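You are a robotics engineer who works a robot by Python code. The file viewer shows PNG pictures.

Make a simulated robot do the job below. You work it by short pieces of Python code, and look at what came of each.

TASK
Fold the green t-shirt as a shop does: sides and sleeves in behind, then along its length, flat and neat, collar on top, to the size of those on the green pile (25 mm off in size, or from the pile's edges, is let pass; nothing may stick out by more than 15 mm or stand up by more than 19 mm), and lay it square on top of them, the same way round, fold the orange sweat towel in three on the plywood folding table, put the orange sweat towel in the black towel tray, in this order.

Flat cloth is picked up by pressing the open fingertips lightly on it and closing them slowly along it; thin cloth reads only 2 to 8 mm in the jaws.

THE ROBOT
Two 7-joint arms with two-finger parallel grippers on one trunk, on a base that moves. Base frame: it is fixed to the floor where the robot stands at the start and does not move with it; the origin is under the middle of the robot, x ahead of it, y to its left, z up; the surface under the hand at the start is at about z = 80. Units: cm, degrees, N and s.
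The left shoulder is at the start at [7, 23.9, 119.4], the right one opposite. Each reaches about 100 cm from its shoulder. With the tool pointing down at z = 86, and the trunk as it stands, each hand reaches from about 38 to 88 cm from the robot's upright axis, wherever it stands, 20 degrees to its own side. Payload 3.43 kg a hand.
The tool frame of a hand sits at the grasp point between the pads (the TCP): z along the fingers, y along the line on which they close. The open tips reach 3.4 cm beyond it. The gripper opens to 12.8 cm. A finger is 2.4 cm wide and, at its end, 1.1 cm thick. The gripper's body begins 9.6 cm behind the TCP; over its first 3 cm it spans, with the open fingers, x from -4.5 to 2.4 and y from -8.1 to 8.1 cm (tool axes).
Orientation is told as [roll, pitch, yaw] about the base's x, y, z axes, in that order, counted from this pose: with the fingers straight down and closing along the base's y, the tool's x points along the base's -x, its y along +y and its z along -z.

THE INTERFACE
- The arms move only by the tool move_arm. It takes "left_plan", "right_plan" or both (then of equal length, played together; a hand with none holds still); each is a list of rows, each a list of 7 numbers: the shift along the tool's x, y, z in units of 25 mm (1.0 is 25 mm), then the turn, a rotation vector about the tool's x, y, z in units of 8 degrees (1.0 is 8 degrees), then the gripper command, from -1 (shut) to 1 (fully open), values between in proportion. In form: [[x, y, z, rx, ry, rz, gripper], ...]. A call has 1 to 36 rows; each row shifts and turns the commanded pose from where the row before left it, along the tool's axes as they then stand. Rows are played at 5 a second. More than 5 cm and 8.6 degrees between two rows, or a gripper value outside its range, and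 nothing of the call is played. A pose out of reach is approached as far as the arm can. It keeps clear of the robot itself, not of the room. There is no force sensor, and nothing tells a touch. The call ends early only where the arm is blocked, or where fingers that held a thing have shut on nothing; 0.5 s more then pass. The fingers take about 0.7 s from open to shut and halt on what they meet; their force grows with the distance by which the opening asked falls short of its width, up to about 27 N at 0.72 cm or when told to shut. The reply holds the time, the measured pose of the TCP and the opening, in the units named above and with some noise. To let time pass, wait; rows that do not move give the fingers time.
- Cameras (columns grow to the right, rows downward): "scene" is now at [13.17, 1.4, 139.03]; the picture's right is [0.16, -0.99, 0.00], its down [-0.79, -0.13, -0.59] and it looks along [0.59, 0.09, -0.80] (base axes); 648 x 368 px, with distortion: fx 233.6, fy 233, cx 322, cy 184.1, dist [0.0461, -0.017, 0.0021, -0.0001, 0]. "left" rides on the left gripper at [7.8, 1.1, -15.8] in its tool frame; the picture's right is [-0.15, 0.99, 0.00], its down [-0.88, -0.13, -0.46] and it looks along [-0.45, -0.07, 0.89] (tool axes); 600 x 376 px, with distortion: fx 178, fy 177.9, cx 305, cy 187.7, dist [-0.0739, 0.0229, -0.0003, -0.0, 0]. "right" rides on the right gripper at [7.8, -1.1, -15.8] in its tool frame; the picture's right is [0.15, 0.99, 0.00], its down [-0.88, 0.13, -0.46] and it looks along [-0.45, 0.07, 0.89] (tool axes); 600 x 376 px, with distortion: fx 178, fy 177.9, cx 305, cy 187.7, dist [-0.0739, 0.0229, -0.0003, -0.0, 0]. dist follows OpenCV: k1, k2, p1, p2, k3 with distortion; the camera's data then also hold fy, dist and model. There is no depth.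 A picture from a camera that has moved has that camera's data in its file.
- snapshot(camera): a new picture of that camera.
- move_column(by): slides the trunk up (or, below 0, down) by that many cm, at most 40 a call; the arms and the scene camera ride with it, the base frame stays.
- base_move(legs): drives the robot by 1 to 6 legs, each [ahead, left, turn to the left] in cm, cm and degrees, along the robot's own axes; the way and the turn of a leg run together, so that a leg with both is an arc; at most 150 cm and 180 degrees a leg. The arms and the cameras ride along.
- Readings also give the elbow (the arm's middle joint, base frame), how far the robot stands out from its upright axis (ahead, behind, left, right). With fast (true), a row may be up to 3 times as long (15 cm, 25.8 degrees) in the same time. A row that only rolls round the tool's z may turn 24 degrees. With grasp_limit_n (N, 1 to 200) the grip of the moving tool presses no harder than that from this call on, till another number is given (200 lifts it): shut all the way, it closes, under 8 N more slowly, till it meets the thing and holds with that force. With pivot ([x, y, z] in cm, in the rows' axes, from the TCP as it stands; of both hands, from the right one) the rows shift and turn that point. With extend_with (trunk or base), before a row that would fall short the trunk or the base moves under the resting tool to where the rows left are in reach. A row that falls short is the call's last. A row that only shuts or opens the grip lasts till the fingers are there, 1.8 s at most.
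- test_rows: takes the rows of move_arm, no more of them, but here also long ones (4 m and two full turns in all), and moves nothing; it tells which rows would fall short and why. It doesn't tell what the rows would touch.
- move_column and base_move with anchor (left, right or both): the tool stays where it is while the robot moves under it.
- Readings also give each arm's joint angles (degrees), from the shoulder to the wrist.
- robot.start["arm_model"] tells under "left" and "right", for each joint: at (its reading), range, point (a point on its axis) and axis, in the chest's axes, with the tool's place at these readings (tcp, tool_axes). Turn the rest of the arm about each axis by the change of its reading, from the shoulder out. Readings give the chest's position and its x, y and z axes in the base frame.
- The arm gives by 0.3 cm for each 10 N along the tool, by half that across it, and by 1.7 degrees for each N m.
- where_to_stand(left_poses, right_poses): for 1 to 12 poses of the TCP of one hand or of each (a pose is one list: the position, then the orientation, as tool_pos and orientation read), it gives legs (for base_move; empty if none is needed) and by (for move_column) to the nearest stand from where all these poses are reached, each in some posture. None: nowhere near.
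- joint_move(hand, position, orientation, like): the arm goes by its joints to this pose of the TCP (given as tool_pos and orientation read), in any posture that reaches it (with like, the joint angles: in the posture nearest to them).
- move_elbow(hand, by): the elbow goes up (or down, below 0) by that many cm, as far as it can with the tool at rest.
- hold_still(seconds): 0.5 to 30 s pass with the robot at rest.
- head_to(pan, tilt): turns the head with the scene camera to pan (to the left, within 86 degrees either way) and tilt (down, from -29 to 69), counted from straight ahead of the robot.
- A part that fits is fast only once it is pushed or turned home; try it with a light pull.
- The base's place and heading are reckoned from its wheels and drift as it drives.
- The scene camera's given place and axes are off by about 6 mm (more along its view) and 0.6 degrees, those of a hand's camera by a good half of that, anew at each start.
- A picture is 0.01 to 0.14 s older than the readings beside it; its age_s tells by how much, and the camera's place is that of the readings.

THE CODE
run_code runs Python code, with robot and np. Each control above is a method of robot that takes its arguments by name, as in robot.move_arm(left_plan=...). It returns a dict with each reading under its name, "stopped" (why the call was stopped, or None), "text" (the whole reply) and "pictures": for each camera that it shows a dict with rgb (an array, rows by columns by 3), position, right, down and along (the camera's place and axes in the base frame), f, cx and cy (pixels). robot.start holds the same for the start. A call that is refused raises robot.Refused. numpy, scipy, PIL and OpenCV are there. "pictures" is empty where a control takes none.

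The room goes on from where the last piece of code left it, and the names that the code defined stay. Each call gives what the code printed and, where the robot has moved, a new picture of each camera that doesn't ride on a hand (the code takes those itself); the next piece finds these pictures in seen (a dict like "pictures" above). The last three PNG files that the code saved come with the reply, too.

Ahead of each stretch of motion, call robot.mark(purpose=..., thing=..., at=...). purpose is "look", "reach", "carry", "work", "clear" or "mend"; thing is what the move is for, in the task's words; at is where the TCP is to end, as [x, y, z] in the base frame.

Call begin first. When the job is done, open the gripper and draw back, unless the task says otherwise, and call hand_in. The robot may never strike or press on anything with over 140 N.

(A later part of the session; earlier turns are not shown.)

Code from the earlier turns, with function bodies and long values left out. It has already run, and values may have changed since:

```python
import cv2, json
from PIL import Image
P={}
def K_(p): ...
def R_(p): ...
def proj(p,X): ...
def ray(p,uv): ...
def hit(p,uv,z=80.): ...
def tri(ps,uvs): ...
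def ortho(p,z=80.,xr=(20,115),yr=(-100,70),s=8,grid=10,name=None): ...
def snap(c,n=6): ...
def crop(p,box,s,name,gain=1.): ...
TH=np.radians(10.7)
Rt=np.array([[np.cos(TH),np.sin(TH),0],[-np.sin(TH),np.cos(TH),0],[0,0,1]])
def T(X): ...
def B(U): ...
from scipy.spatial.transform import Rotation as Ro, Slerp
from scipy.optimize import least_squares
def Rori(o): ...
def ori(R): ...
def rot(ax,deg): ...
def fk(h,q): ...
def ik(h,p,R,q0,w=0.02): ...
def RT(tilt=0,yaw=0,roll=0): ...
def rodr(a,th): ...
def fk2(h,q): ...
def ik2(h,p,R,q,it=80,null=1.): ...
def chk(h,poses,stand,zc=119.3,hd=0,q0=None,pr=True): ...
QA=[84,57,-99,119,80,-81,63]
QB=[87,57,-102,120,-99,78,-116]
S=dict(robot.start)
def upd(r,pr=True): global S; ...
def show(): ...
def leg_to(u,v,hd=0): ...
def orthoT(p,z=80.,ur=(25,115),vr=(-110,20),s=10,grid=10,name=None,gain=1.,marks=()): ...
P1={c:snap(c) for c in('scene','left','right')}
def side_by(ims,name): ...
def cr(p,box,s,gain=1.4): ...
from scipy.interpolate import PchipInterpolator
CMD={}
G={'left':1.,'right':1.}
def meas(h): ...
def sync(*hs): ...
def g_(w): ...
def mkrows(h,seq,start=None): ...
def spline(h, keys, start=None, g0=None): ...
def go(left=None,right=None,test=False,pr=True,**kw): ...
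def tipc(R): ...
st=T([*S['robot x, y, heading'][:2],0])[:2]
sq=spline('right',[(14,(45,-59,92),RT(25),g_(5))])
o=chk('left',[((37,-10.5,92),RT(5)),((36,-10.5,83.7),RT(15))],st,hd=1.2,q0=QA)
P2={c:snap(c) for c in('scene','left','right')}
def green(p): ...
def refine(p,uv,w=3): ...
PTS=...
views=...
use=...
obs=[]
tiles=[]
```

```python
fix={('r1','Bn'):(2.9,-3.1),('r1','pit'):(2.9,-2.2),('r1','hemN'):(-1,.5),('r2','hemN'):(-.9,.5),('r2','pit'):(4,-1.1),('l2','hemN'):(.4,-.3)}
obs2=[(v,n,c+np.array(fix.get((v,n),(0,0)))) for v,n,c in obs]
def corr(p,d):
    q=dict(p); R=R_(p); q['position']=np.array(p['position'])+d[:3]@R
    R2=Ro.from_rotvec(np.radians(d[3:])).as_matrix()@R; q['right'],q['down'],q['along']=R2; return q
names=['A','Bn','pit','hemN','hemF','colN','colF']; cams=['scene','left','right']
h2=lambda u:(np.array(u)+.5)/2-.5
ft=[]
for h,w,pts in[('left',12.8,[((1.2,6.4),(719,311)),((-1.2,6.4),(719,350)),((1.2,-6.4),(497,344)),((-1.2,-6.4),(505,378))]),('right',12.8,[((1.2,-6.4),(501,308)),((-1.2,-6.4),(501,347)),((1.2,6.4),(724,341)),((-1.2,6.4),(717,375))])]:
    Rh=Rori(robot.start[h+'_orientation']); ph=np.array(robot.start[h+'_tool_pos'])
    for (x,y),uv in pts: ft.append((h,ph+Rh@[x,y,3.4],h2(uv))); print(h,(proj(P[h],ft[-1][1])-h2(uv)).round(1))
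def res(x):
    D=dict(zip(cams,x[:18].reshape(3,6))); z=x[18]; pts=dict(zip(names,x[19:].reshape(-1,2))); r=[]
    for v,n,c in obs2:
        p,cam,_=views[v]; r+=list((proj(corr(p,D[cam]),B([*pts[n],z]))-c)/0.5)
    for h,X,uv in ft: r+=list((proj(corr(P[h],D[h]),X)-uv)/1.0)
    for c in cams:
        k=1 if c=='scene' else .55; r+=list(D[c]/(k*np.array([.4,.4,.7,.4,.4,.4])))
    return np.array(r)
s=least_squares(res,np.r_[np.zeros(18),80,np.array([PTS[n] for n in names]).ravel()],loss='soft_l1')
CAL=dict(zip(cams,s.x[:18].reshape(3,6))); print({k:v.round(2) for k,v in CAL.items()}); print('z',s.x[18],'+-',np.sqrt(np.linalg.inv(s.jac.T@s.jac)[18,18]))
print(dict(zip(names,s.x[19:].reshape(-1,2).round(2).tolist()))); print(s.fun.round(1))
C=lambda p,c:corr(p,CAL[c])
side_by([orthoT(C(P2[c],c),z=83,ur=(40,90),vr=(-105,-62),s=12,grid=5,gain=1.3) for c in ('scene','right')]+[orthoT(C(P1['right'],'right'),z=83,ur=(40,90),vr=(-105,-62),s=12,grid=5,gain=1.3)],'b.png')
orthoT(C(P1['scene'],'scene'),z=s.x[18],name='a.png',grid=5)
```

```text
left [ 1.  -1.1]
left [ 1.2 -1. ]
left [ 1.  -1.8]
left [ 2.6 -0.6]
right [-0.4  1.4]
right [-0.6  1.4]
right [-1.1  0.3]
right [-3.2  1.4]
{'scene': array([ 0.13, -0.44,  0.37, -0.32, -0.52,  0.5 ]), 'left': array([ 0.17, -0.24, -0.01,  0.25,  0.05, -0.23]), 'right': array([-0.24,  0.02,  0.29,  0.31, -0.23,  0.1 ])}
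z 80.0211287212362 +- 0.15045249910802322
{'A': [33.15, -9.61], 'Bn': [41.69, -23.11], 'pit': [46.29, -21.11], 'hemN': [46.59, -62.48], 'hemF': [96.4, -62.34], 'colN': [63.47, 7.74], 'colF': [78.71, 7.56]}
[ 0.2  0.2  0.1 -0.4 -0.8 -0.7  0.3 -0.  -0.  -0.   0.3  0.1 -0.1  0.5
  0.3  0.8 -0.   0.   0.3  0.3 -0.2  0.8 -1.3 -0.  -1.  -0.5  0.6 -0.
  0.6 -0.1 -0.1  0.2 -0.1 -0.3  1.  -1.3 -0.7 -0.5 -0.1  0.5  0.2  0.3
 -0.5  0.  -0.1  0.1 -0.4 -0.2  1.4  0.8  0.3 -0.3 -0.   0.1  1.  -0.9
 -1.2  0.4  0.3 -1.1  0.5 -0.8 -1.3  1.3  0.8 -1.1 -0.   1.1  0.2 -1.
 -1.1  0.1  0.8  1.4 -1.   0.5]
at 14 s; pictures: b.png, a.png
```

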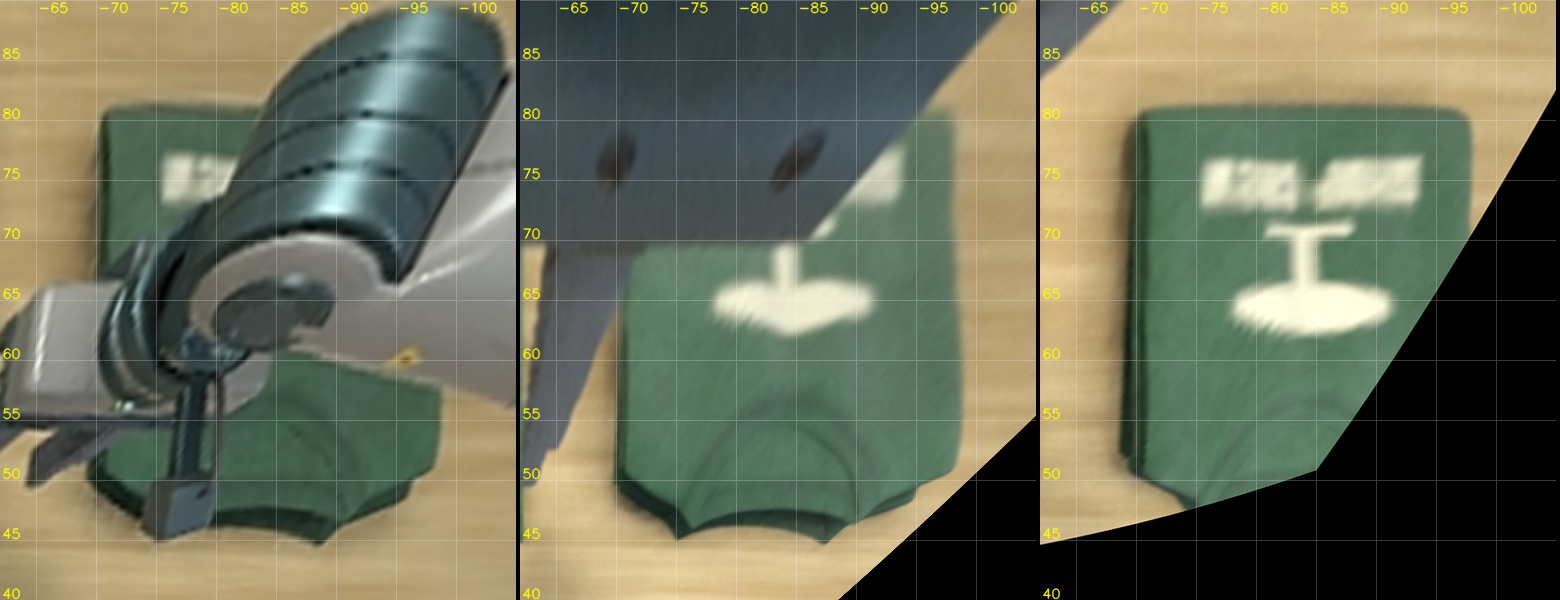

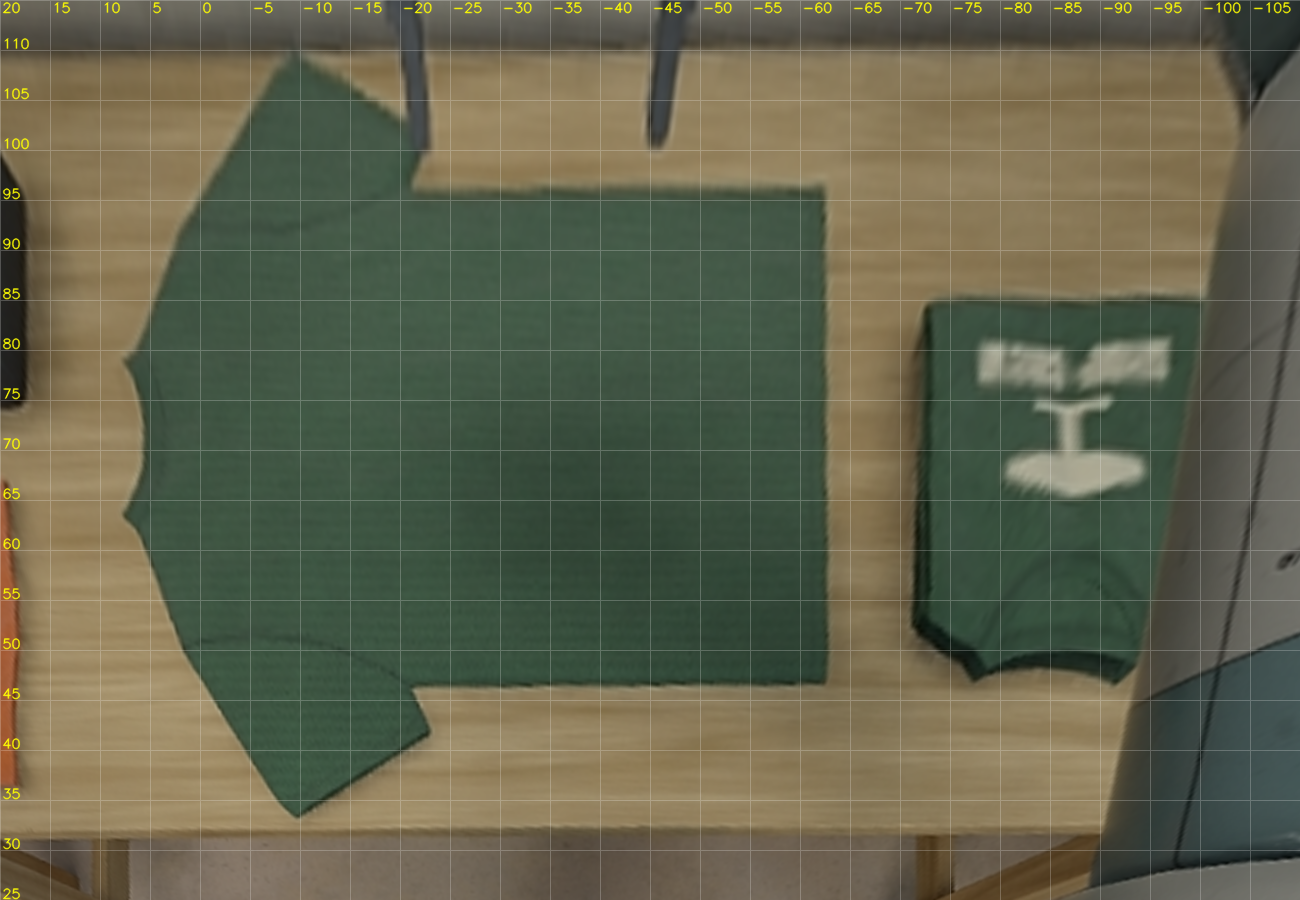

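```python
def at_tip(c,R): return np.array(c,float)-tipc(R)
RL,RR=RT(14),RT(25)
pl=at_tip((36.1,-10.8,79.85),RL); pr_=at_tip((47.2,-58.7,79.85),RR); print(pl,pr_)
sl=spline('left',[(5,pl+[0,0,1.2],RL,g_(5)),(9,pl,RL,g_(5))]); sr=spline('right',[(5,pr_+[0,0,1.2],RR,g_(5)),(9,pr_,RR,g_(5))])
go(left=sl,right=sr)
def hands(box=(200,70,400,250),s=4,name='a.png',n=4):
    global PH
    PH={c:C(snap(c,n),c) for c in('left','right')}
    side_by([cr(PH['left'],box,s,1.6),cr(PH['right'],box,s,1.15)],name)
hands()
```

```text
[ 36.44182043 -10.8         83.43931174] [ 46.85066725 -58.7         83.43858839]
left T [ 36.38 -10.87  83.86] oriT [ -0.1 -14.2  -0.1] w 5.0 q [82.1, 46.1, -107.3, 139.1, 54.4, -80.8, 97.0] elb [ 30.  22. 114.]
right T [ 46.71 -58.78  83.75] oriT [  0.2 -25.1  -0.2] w 5.0 q [68.7, 59.3, -90.1, 129.7, -135.0, 76.3, -102.5] elb [ 24. -90. 110.]
t 16.1 base T [ -7.5 -31.2] hd 1.2 chest z 119.45 head [-8.0, 50.1]
left meas-cmd [-0.06 -0.07  0.42]
right meas-cmd [-0.14 -0.08  0.31]
at 16 s; pictures: scene, a.png
```

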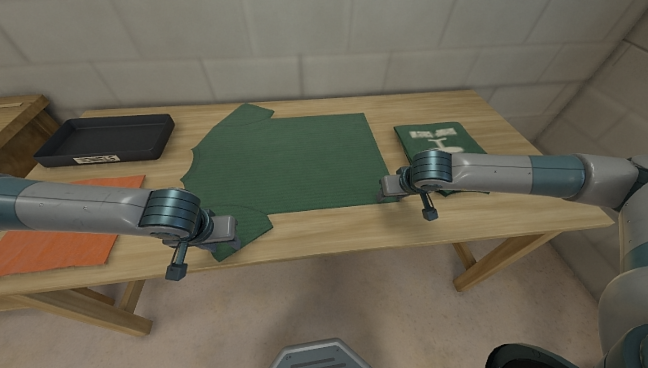

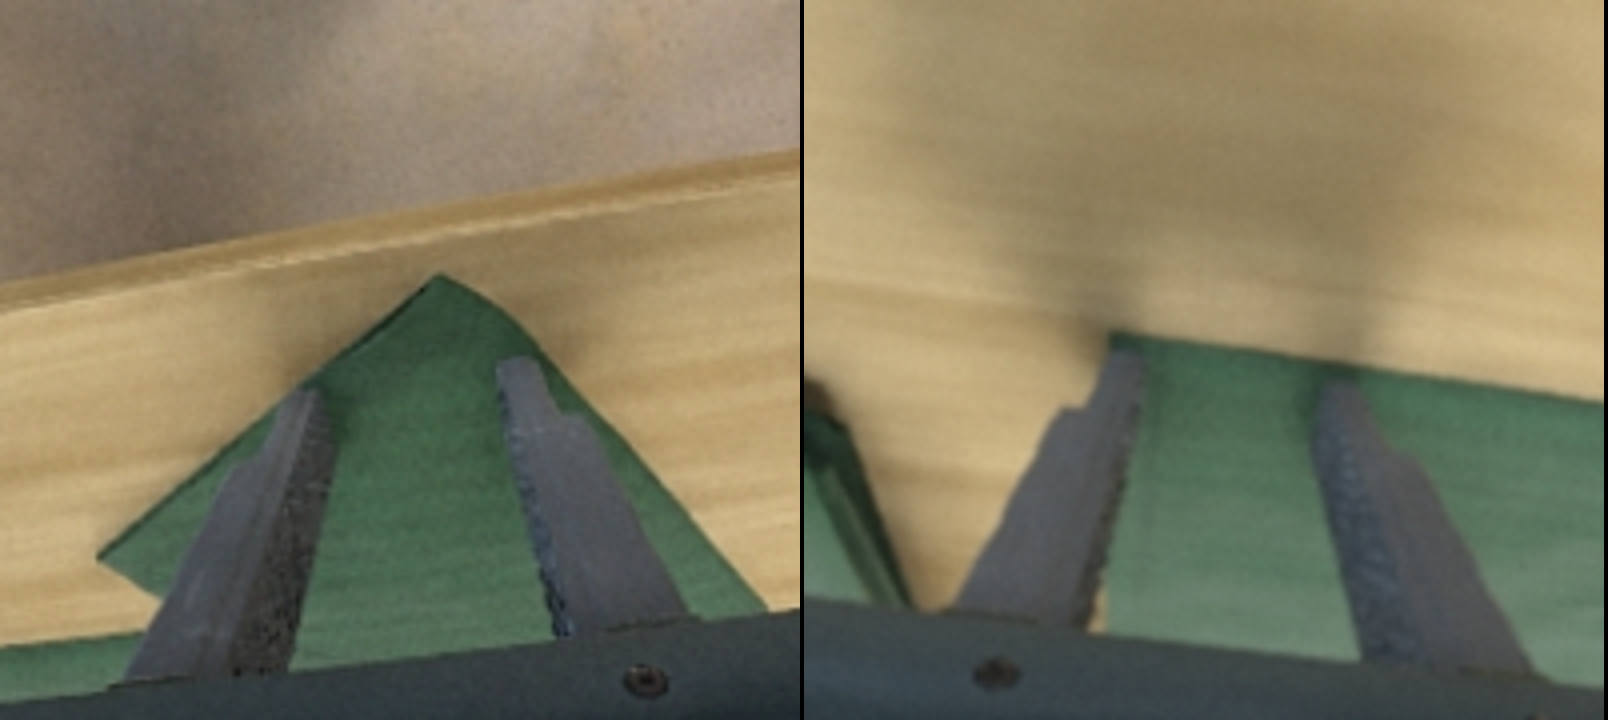

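```python
def pinch_seq(h,w0,dz=0,shift=(0,0,0),n=7,w1=1.5):
    p,R=CMD[h]; out=[]; sh=np.array(shift,float)
    for i,w in enumerate(np.linspace(w0,w1,n+1)[1:]):
        out.append((p+[0,0,dz*min(1,(i+1)/2)]+sh*(w0-w)/(w0-.5),R,g_(w)))
    out+= [(p+[0,0,dz]+sh,R,-1.)]*3
    return out
robot.mark(purpose='work',thing='green t-shirt: fold the near side and sleeve in',at=B([77,-10.8,85]).round(1).tolist())
go(left=pinch_seq('left',5,0.2),right=pinch_seq('right',5,0.1,(0,2.2,0)))
hands()
```

```text
left T [ 36.43 -10.89  83.88] oriT [  0.  -14.3  -0. ] w 0.5 q [82.0, 45.9, -107.1, 139.2, 54.3, -81.2, 97.3] elb [ 30.  22. 114.]
right T [ 46.73 -56.56  83.76] oriT [ -0.1 -25.1  -0.1] w 0.4 q [68.6, 56.0, -89.9, 130.1, -135.6, 79.2, -100.0] elb [ 25. -88. 110.]
t 18.6 base T [ -7.5 -31.2] hd 1.2 chest z 119.42 head [-8.0, 50.1]
left meas-cmd [-0.01 -0.09  0.24]
right meas-cmd [-0.12 -0.06  0.22]
at 19 s; pictures: scene, a.png
```

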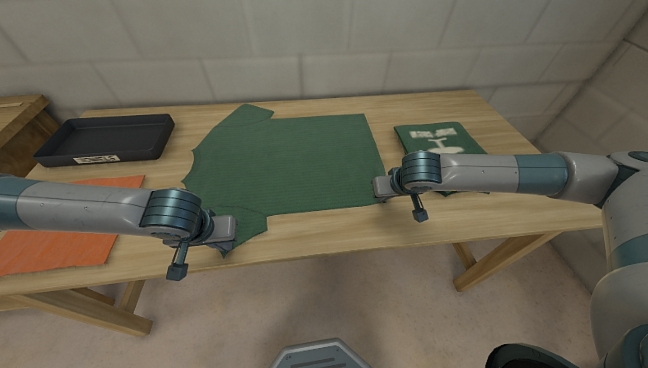

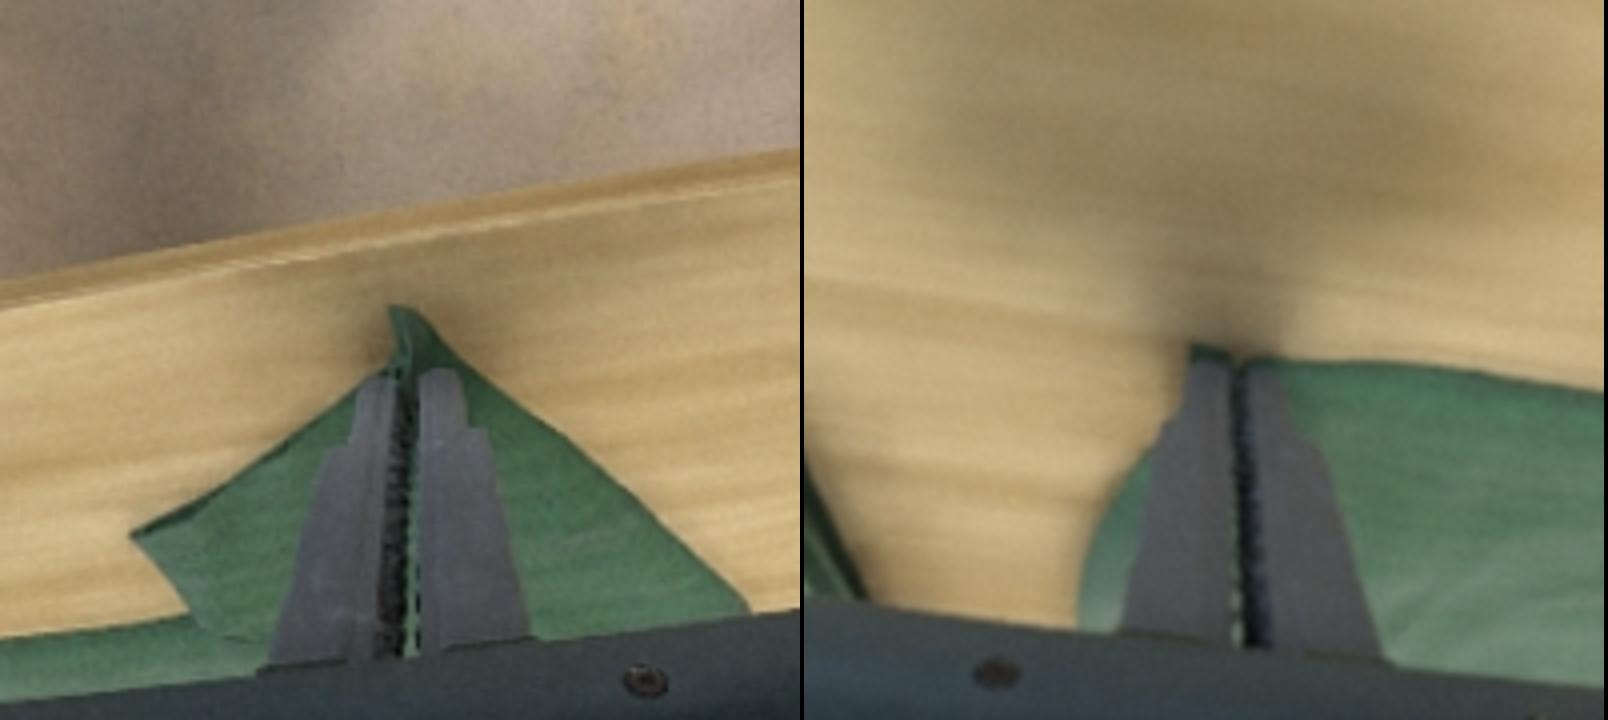

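```python
def tc(c,R): return np.array(c,float)-3.4*R[:,2]   # TCP for a given centre of the fingertips' end
def key(i,c,R,g=-1.): return (i,tc(c,R),R,g)
for h in CMD: print(h,(CMD[h][0]+3.4*CMD[h][1][:,2]).round(1))
sl=spline('left',[key(3,(39.3,-10.8,83.6),RT(10)),key(8,(48.5,-10.8,93),RT(2)),key(12,(56.5,-10.8,98),RT(-5)),key(15,(61,-10.8,96.8),RT(-9))])
sr=spline('right',[key(3,(49.2,-56.6,82.2),RT(21)),key(8,(53.2,-56.8,86),RT(6)),key(12,(56.8,-57,88),RT(-8)),key(15,(58.8,-57,87.5),RT(-16))])
r=go(left=sl,right=sr,test=True)
o=chk('left',[sl[-1][:2]],(21,-31.2),hd=1.2,q0=QA);o=chk('right',[sr[-1][:2]],(21,-31.2),hd=1.2,q0=QB)
if 'every row' in r['text']:
    go(left=sl,right=sr)
    hands(box=(100,30,500,290),s=2)
    crop(snap('scene'),(150,80,500,290),4,'b.png',1.3)
```

```text
left [ 37.3 -10.8  80.3]
right [ 48.3 -56.5  80.5]
left_plan 15 max step 3.0 cm 1.8 deg
right_plan 15 max step 1.4 cm 3.7 deg
every row is in reach
   l [62.0, -11.0, 100.0] err 0.0 margin 12 [107, 46, -103, 131, 107, -83, 81] elbow [57.0, 22.0, 128.0]
   r [60.0, -57.0, 91.0] err 0.0 margin 13 [93, 56, -105, 131, -81, 84, -106] elbow [55.0, -88.0, 120.0]
left T [ 61.49 -10.83 100.16] oriT [-0.   9.  -0.1] w 0.5 q [96.8, 27.1, -95.6, 72.7, 102.6, -95.6, 44.3] elb [ 38.  10. 124.]
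right T [ 59.52 -57.05  90.85] oriT [ 0.1 15.8  0.1] w 0.38 q [82.7, 34.6, -85.3, 73.0, -85.9, 100.7, -139.9] elb [ 37. -76. 115.]
t 22.1 base T [ -7.5 -31.2] hd 1.2 chest z 119.44 head [-8.0, 50.1]
left meas-cmd [-0.04 -0.03  0.  ]
right meas-cmd [-0.22 -0.05  0.08]
at 23 s; pictures: scene, a.png, b.png
```

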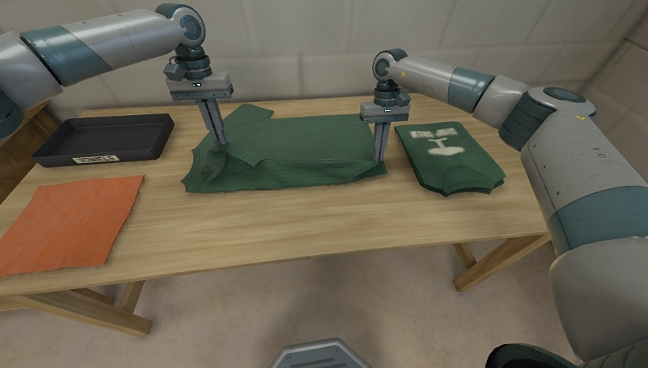

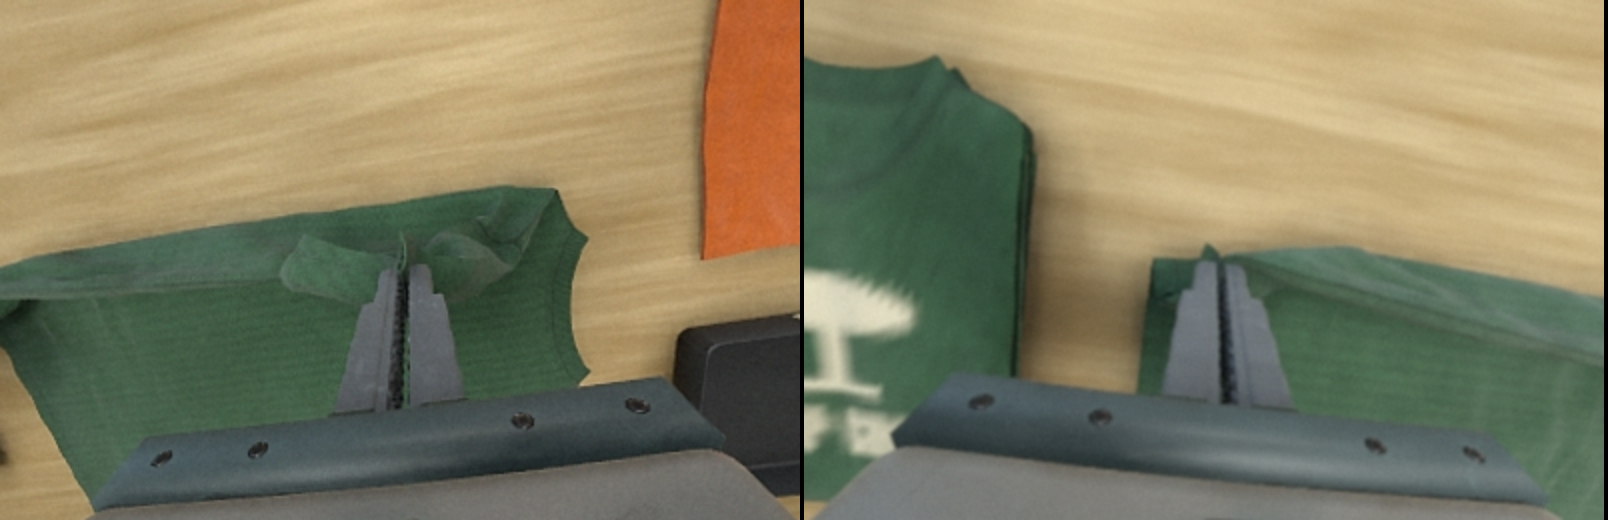

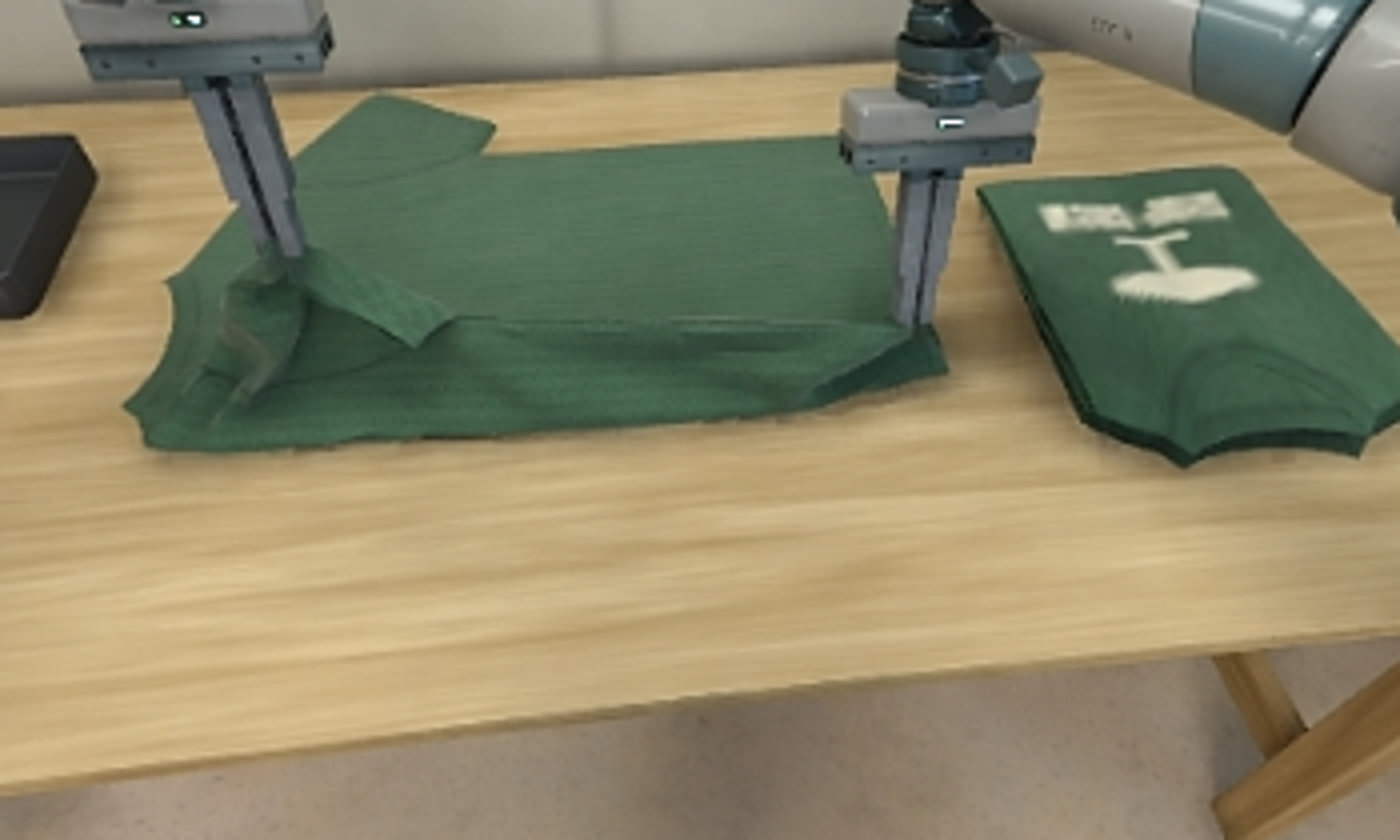

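```python
pre=C(snap('scene'),'scene')
upd(robot.base_move(legs=[leg_to(20.5,-31.2,0)],anchor='both'))
sync()
ps=C(snap('scene'),'scene')
orthoT(pre,z=80.2,name='a.png',grid=5,gain=1.2,ur=(40,115))
orthoT(ps,z=80.2,name='b.png',grid=5,gain=1.2,ur=(40,115))
```

```text
left T [ 61.91 -11.29 100.13] oriT [-0.4  9.1 -0.7] w 0.5 q [101.3, 48.2, -95.9, 132.6, 106.2, -87.5, 83.1] elb [ 59.  22. 125.]
right T [ 59.72 -57.57  90.82] oriT [ 0.2 16.3 -0.3] w 0.38 q [78.2, 55.7, -85.7, 130.6, -83.0, 94.1, -104.8] elb [ 54. -89. 114.]
t 28.8 base T [ 20.7 -31.4] hd -0.7 chest z 119.3 head [-8.0, 50.1]
at 29 s; pictures: scene, a.png, b.png
```

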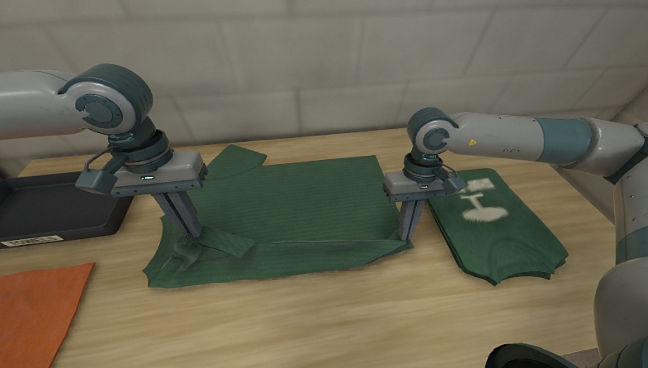

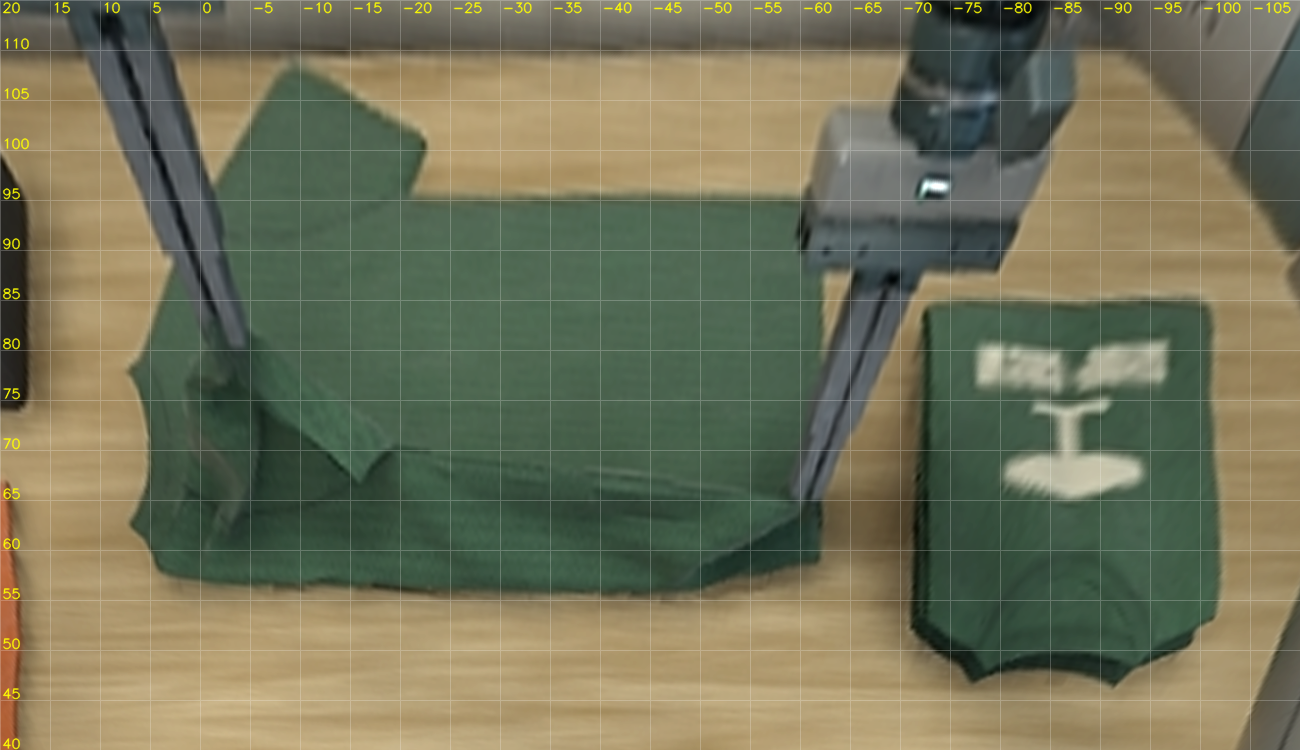

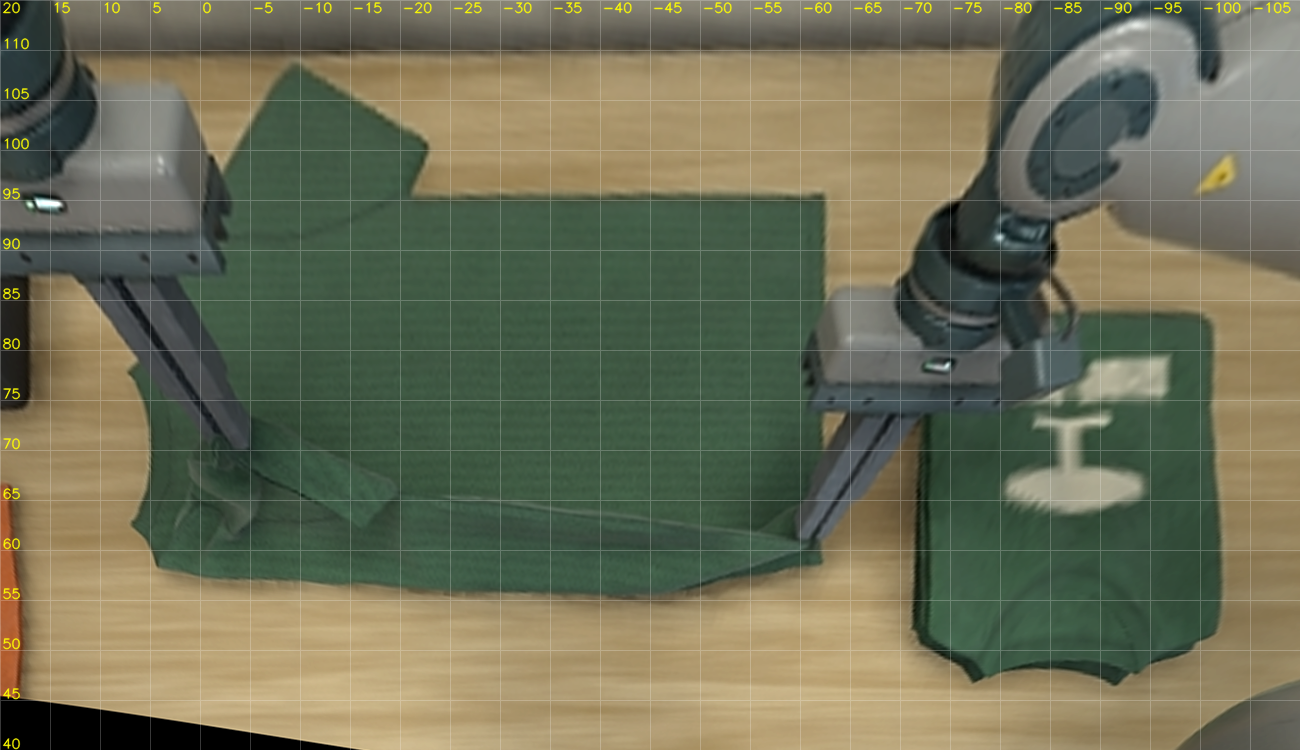

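```python
def stand():
    b=S['robot x, y, heading']; return dict(stand=T([b[0],b[1],0])[:2],hd=b[2]-np.degrees(TH),zc=S['chest position'][2])
for t in (-45,-55,-65,-75):
    print(t)
    chk('left',[(tc((74,-10.8,82),RT(t)),RT(t)),(tc((79,-10.8,82.5),RT(t)),RT(t))],**stand(),q0=S['left_joint angles'])
    chk('right',[(tc((63,-57,82),RT(t)),RT(t)),(tc((68,-57,82.5),RT(t)),RT(t))],**stand(),q0=S['right_joint angles'])
for tl,tr in((-50,-60),(-55,-68),(-62,-75)):
    sl=spline('left',[key(6,(68,-10.8,90),RT(tl*.62)),key(13,(74,-10.8,82),RT(tl)),key(18,(79,-10.8,82.5),RT(tl))])
    sr=spline('right',[key(6,(61.3,-57,85.3),RT(tr*.62)),key(13,(63,-57,82),RT(tr)),key(18,(68,-57,82.5),RT(tr))])
    go(left=sl,right=sr,test=True)
```

```text
-45
   l [76.0, -11.0, 84.0] err 0.0 margin 14 [85, 24, -114, 65, 126, -101, 37] elbow [68.0, 7.0, 115.0]
   l [81.0, -11.0, 85.0] err 0.0 margin 8 [84, 17, -116, 47, 126, -107, 28] elbow [69.0, 2.0, 114.0]
   r [65.0, -57.0, 84.0] err 0.0 margin 21 [86, 38, -113, 92, -59, 94, -132] elbow [62.0, -80.0, 116.0]
   r [70.0, -57.0, 85.0] err 0.0 margin 17 [87, 33, -114, 81, -57, 97, -138] elbow [64.0, -77.0, 116.0]
-55
   l [77.0, -11.0, 84.0] err 0.0 margin 4 [82, 18, -118, 51, 132, -110, 29] elbow [69.0, 2.0, 113.0]
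   l [82.0, -11.0, 84.0] err 6.9 margin 1 [77, 3, -126, 12, 132, -114, 10] elbow [69.0, -9.0, 108.0]
   r [66.0, -57.0, 84.0] err 0.0 margin 15 [84, 33, -117, 82, -52, 100, -138] elbow [64.0, -77.0, 114.0]
   r [71.0, -57.0, 84.0] err 0.0 margin 10 [85, 28, -118, 70, -50, 105, -145] elbow [66.0, -74.0, 115.0]
-65
   l [77.0, -11.0, 83.0] err 5.3 margin 1 [79, 7, -136, 29, 146, -114, 16] elbow [69.0, -5.0, 109.0]
   l [82.0, -11.0, 84.0] err 12.9 margin 1 [74, 0, -122, 5, 130, -114, 8] elbow [68.0, -11.0, 106.0]
   r [66.0, -57.0, 83.0] err 0.0 margin 7 [82, 28, -121, 72, -45, 107, -143] elbow [65.0, -74.0, 112.0]
   r [71.0, -57.0, 84.0] err 0.0 margin 1 [82, 22, -123, 58, -43, 113, -151] elbow [67.0, -70.0, 112.0]
-75
   l [77.0, -11.0, 83.0] err 15.2 margin 1 [72, 4, -117, 15, 128, -114, 13] elbow [68.0, -8.0, 105.0]
   l [82.0, -11.0, 83.0] err 16.6 margin 2 [75, 4, -115, 15, 127, -112, 15] elbow [69.0, -8.0, 107.0]
   r [66.0, -57.0, 83.0] err 0.3 margin 1 [80, 22, -128, 62, -37, 114, -150] elbow [66.0, -70.0, 110.0]
   r [71.0, -57.0, 83.0] err 4.4 margin 1 [81, 12, -144, 43, -28, 114, -164] elbow [68.0, -63.0, 110.0]
left_plan 18 max step 2.2 cm 4.5 deg
right_plan 18 max step 1.3 cm 4.3 deg
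every row is in reach
left_plan 18 max step 2.2 cm 5.1 deg
right_plan 18 max step 1.3 cm 5.3 deg
every row is in reach
left_plan 18 max step 2.3 cm 6.0 deg
right_plan 18 max step 1.3 cm 6.1 deg
left hand would fall short: row 15, 16, 17 (row 15: joint 3, 6 at its end (1 is at the shoulder); short by 1.3 cm and 0.0 degrees; no clear posture reaches the last pose from here; it does with the base 10.0 cm ahead and 0.0 to the left; it does with the tool turned by [14.0, -19.0, -19.0] degrees about the base axes; with extend_with the robot looks for a place from which the rows are in reach)
right hand would fall short: row 18 (row 18: joint 3, 6 at its end (1 is at the shoulder); short by 0.8 cm and 0.0 degrees; no clear posture reaches the last pose from here; it does with the base 10.0 cm ahead and 0.0 to the left; it does with the tool turned by [5.0, -10.0, -10.0] degrees about the base axes; with extend_with the robot looks for a place from which the rows are in reach)
at 29 s; pictures: scene
```

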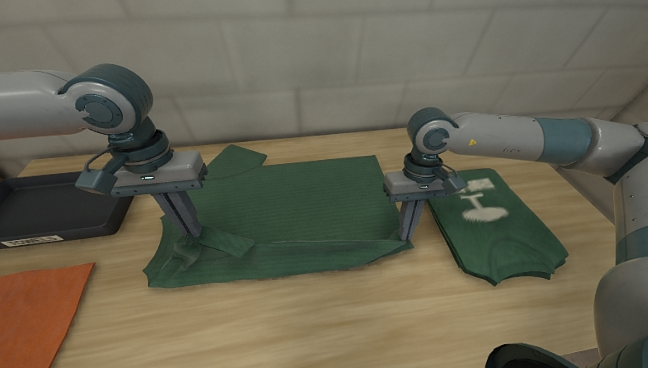

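```python
tl,tr=-55,-65
sl=spline('left',[key(6,(68,-10.8,90.5),RT(tl*.62)),key(13,(74,-10.8,82.3),RT(tl))])
sr=spline('right',[key(6,(61.5,-57,85.6),RT(tr*.62)),key(13,(63.2,-57,82.3),RT(tr))])
go(left=sl,right=sr)
hands(box=(100,30,500,290),s=2)
def look(z=80.3,name='b.png',n=5,**kw):
    global ps
    ps=C(snap('scene',n),'scene'); a=dict(grid=5,gain=1.3,ur=(45,112),vr=(-75,15),s=15); a.update(kw); orthoT(ps,z=z,name=name,**a)
look()
```

```text
left T [ 76.76 -10.81  84.35] oriT [ 0.3 54.9  0. ] w 0.5 q [81.6, 20.3, -112.0, 55.2, 127.9, -111.3, 33.9] elb [ 69.   4. 112.]
right T [ 66.22 -57.05  83.77] oriT [-0.2 64.9 -0.2] w 0.4 q [79.3, 31.7, -113.0, 75.7, -48.8, 109.4, -138.5] elb [ 65. -76. 111.]
t 32.2 base T [ 20.7 -31.4] hd -0.7 chest z 119.3 head [-8.0, 50.1]
left meas-cmd [-0.03 -0.01  0.1 ]
right meas-cmd [-0.06 -0.05  0.03]
at 32 s; pictures: scene, a.png, b.png
```

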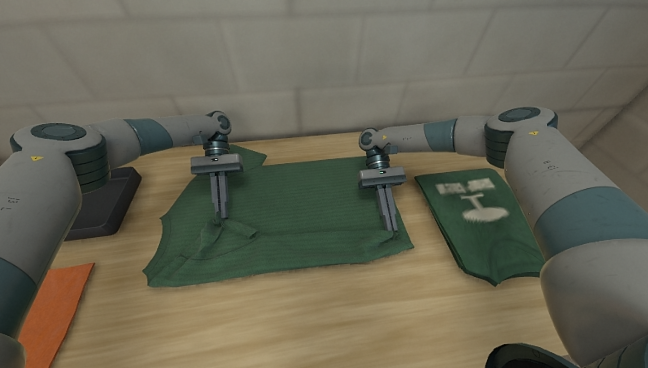

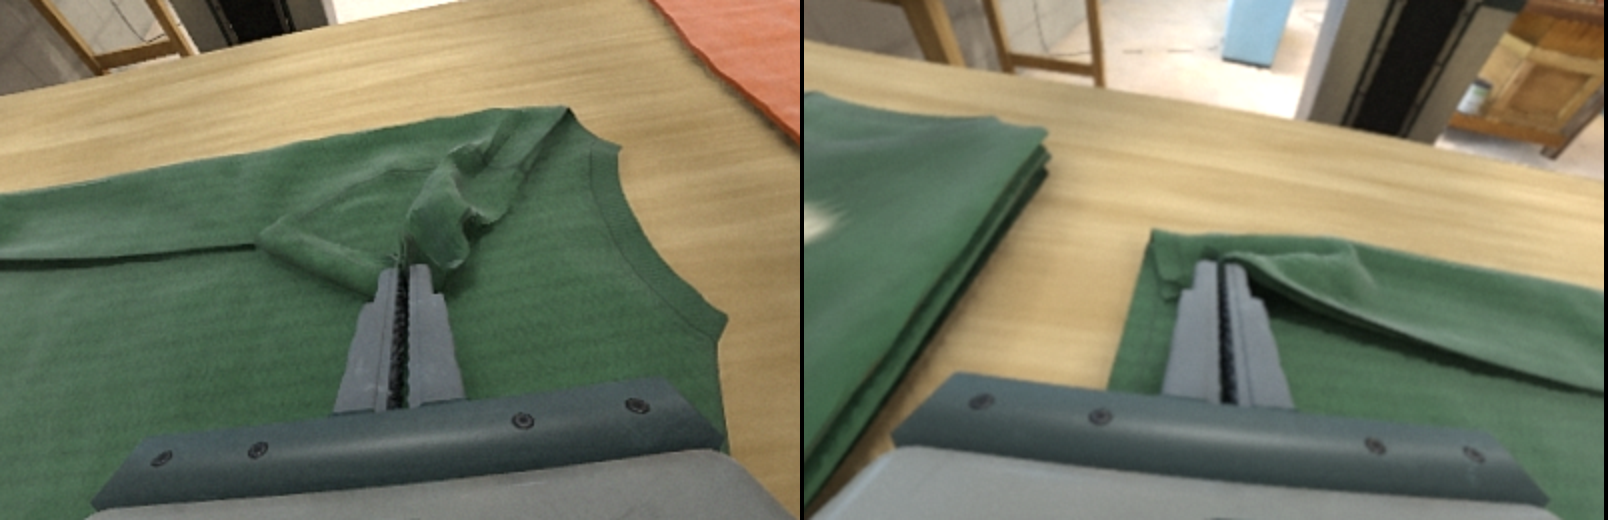

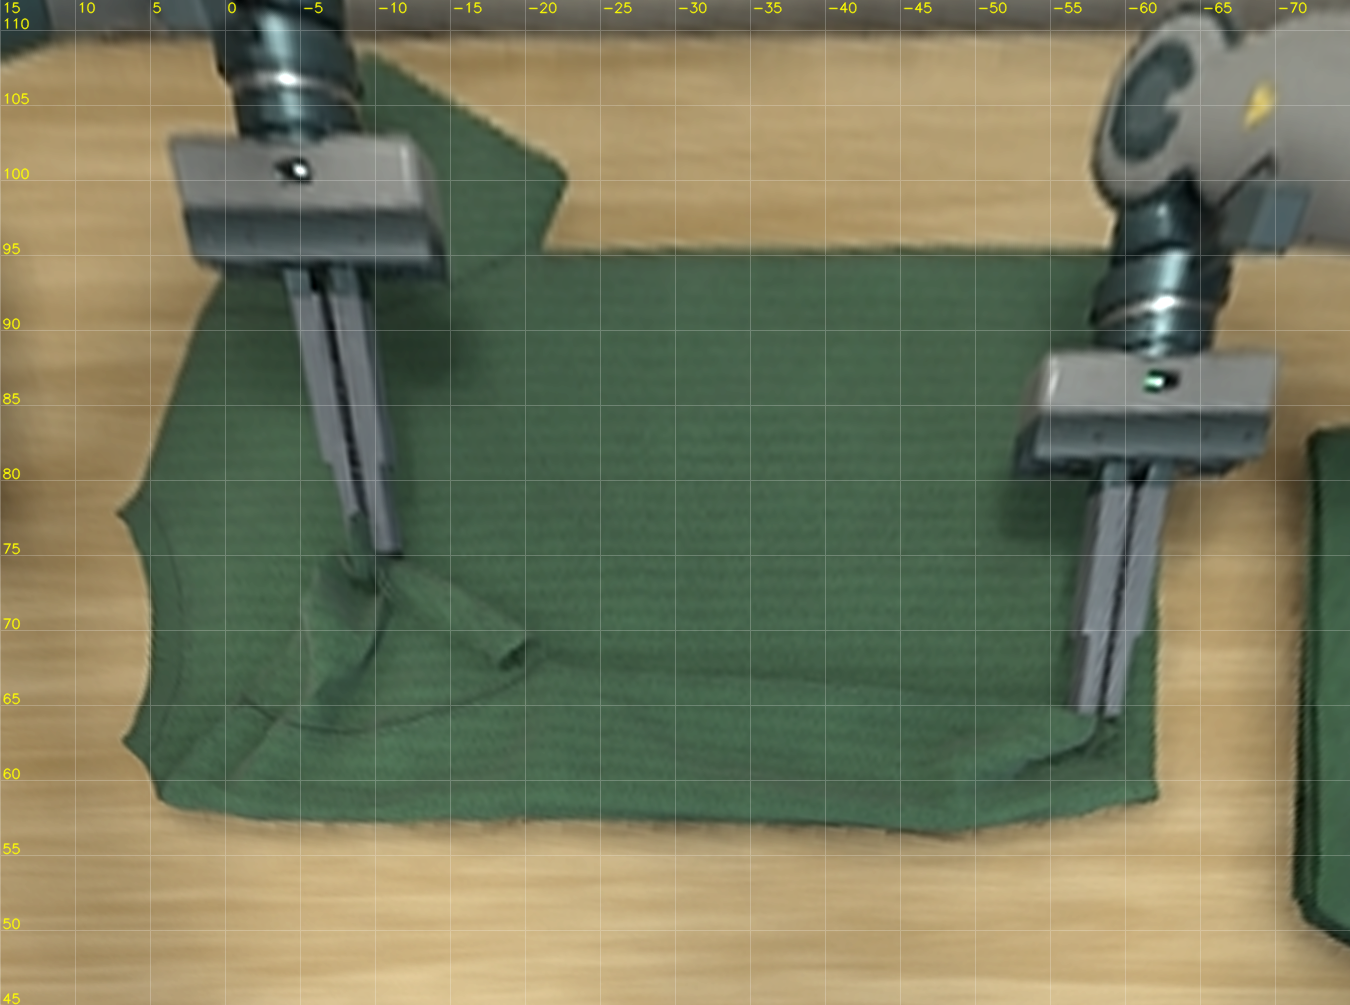

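```python
PH={c:C(snap(c,8),c) for c in('left','right')}
crop(PH['left'],(210,60,470,220),5.5,'a.png',1.9)
crop(PH['right'],(250,120,450,240),6,'b.png',1.5)
side_by([cr(ps,(135,190,285,300),5,1.7),cr(ps,(320,200,430,280),6,1.7)],'c.png')
```

```text
at 32 s; pictures: a.png, b.png, c.png
```

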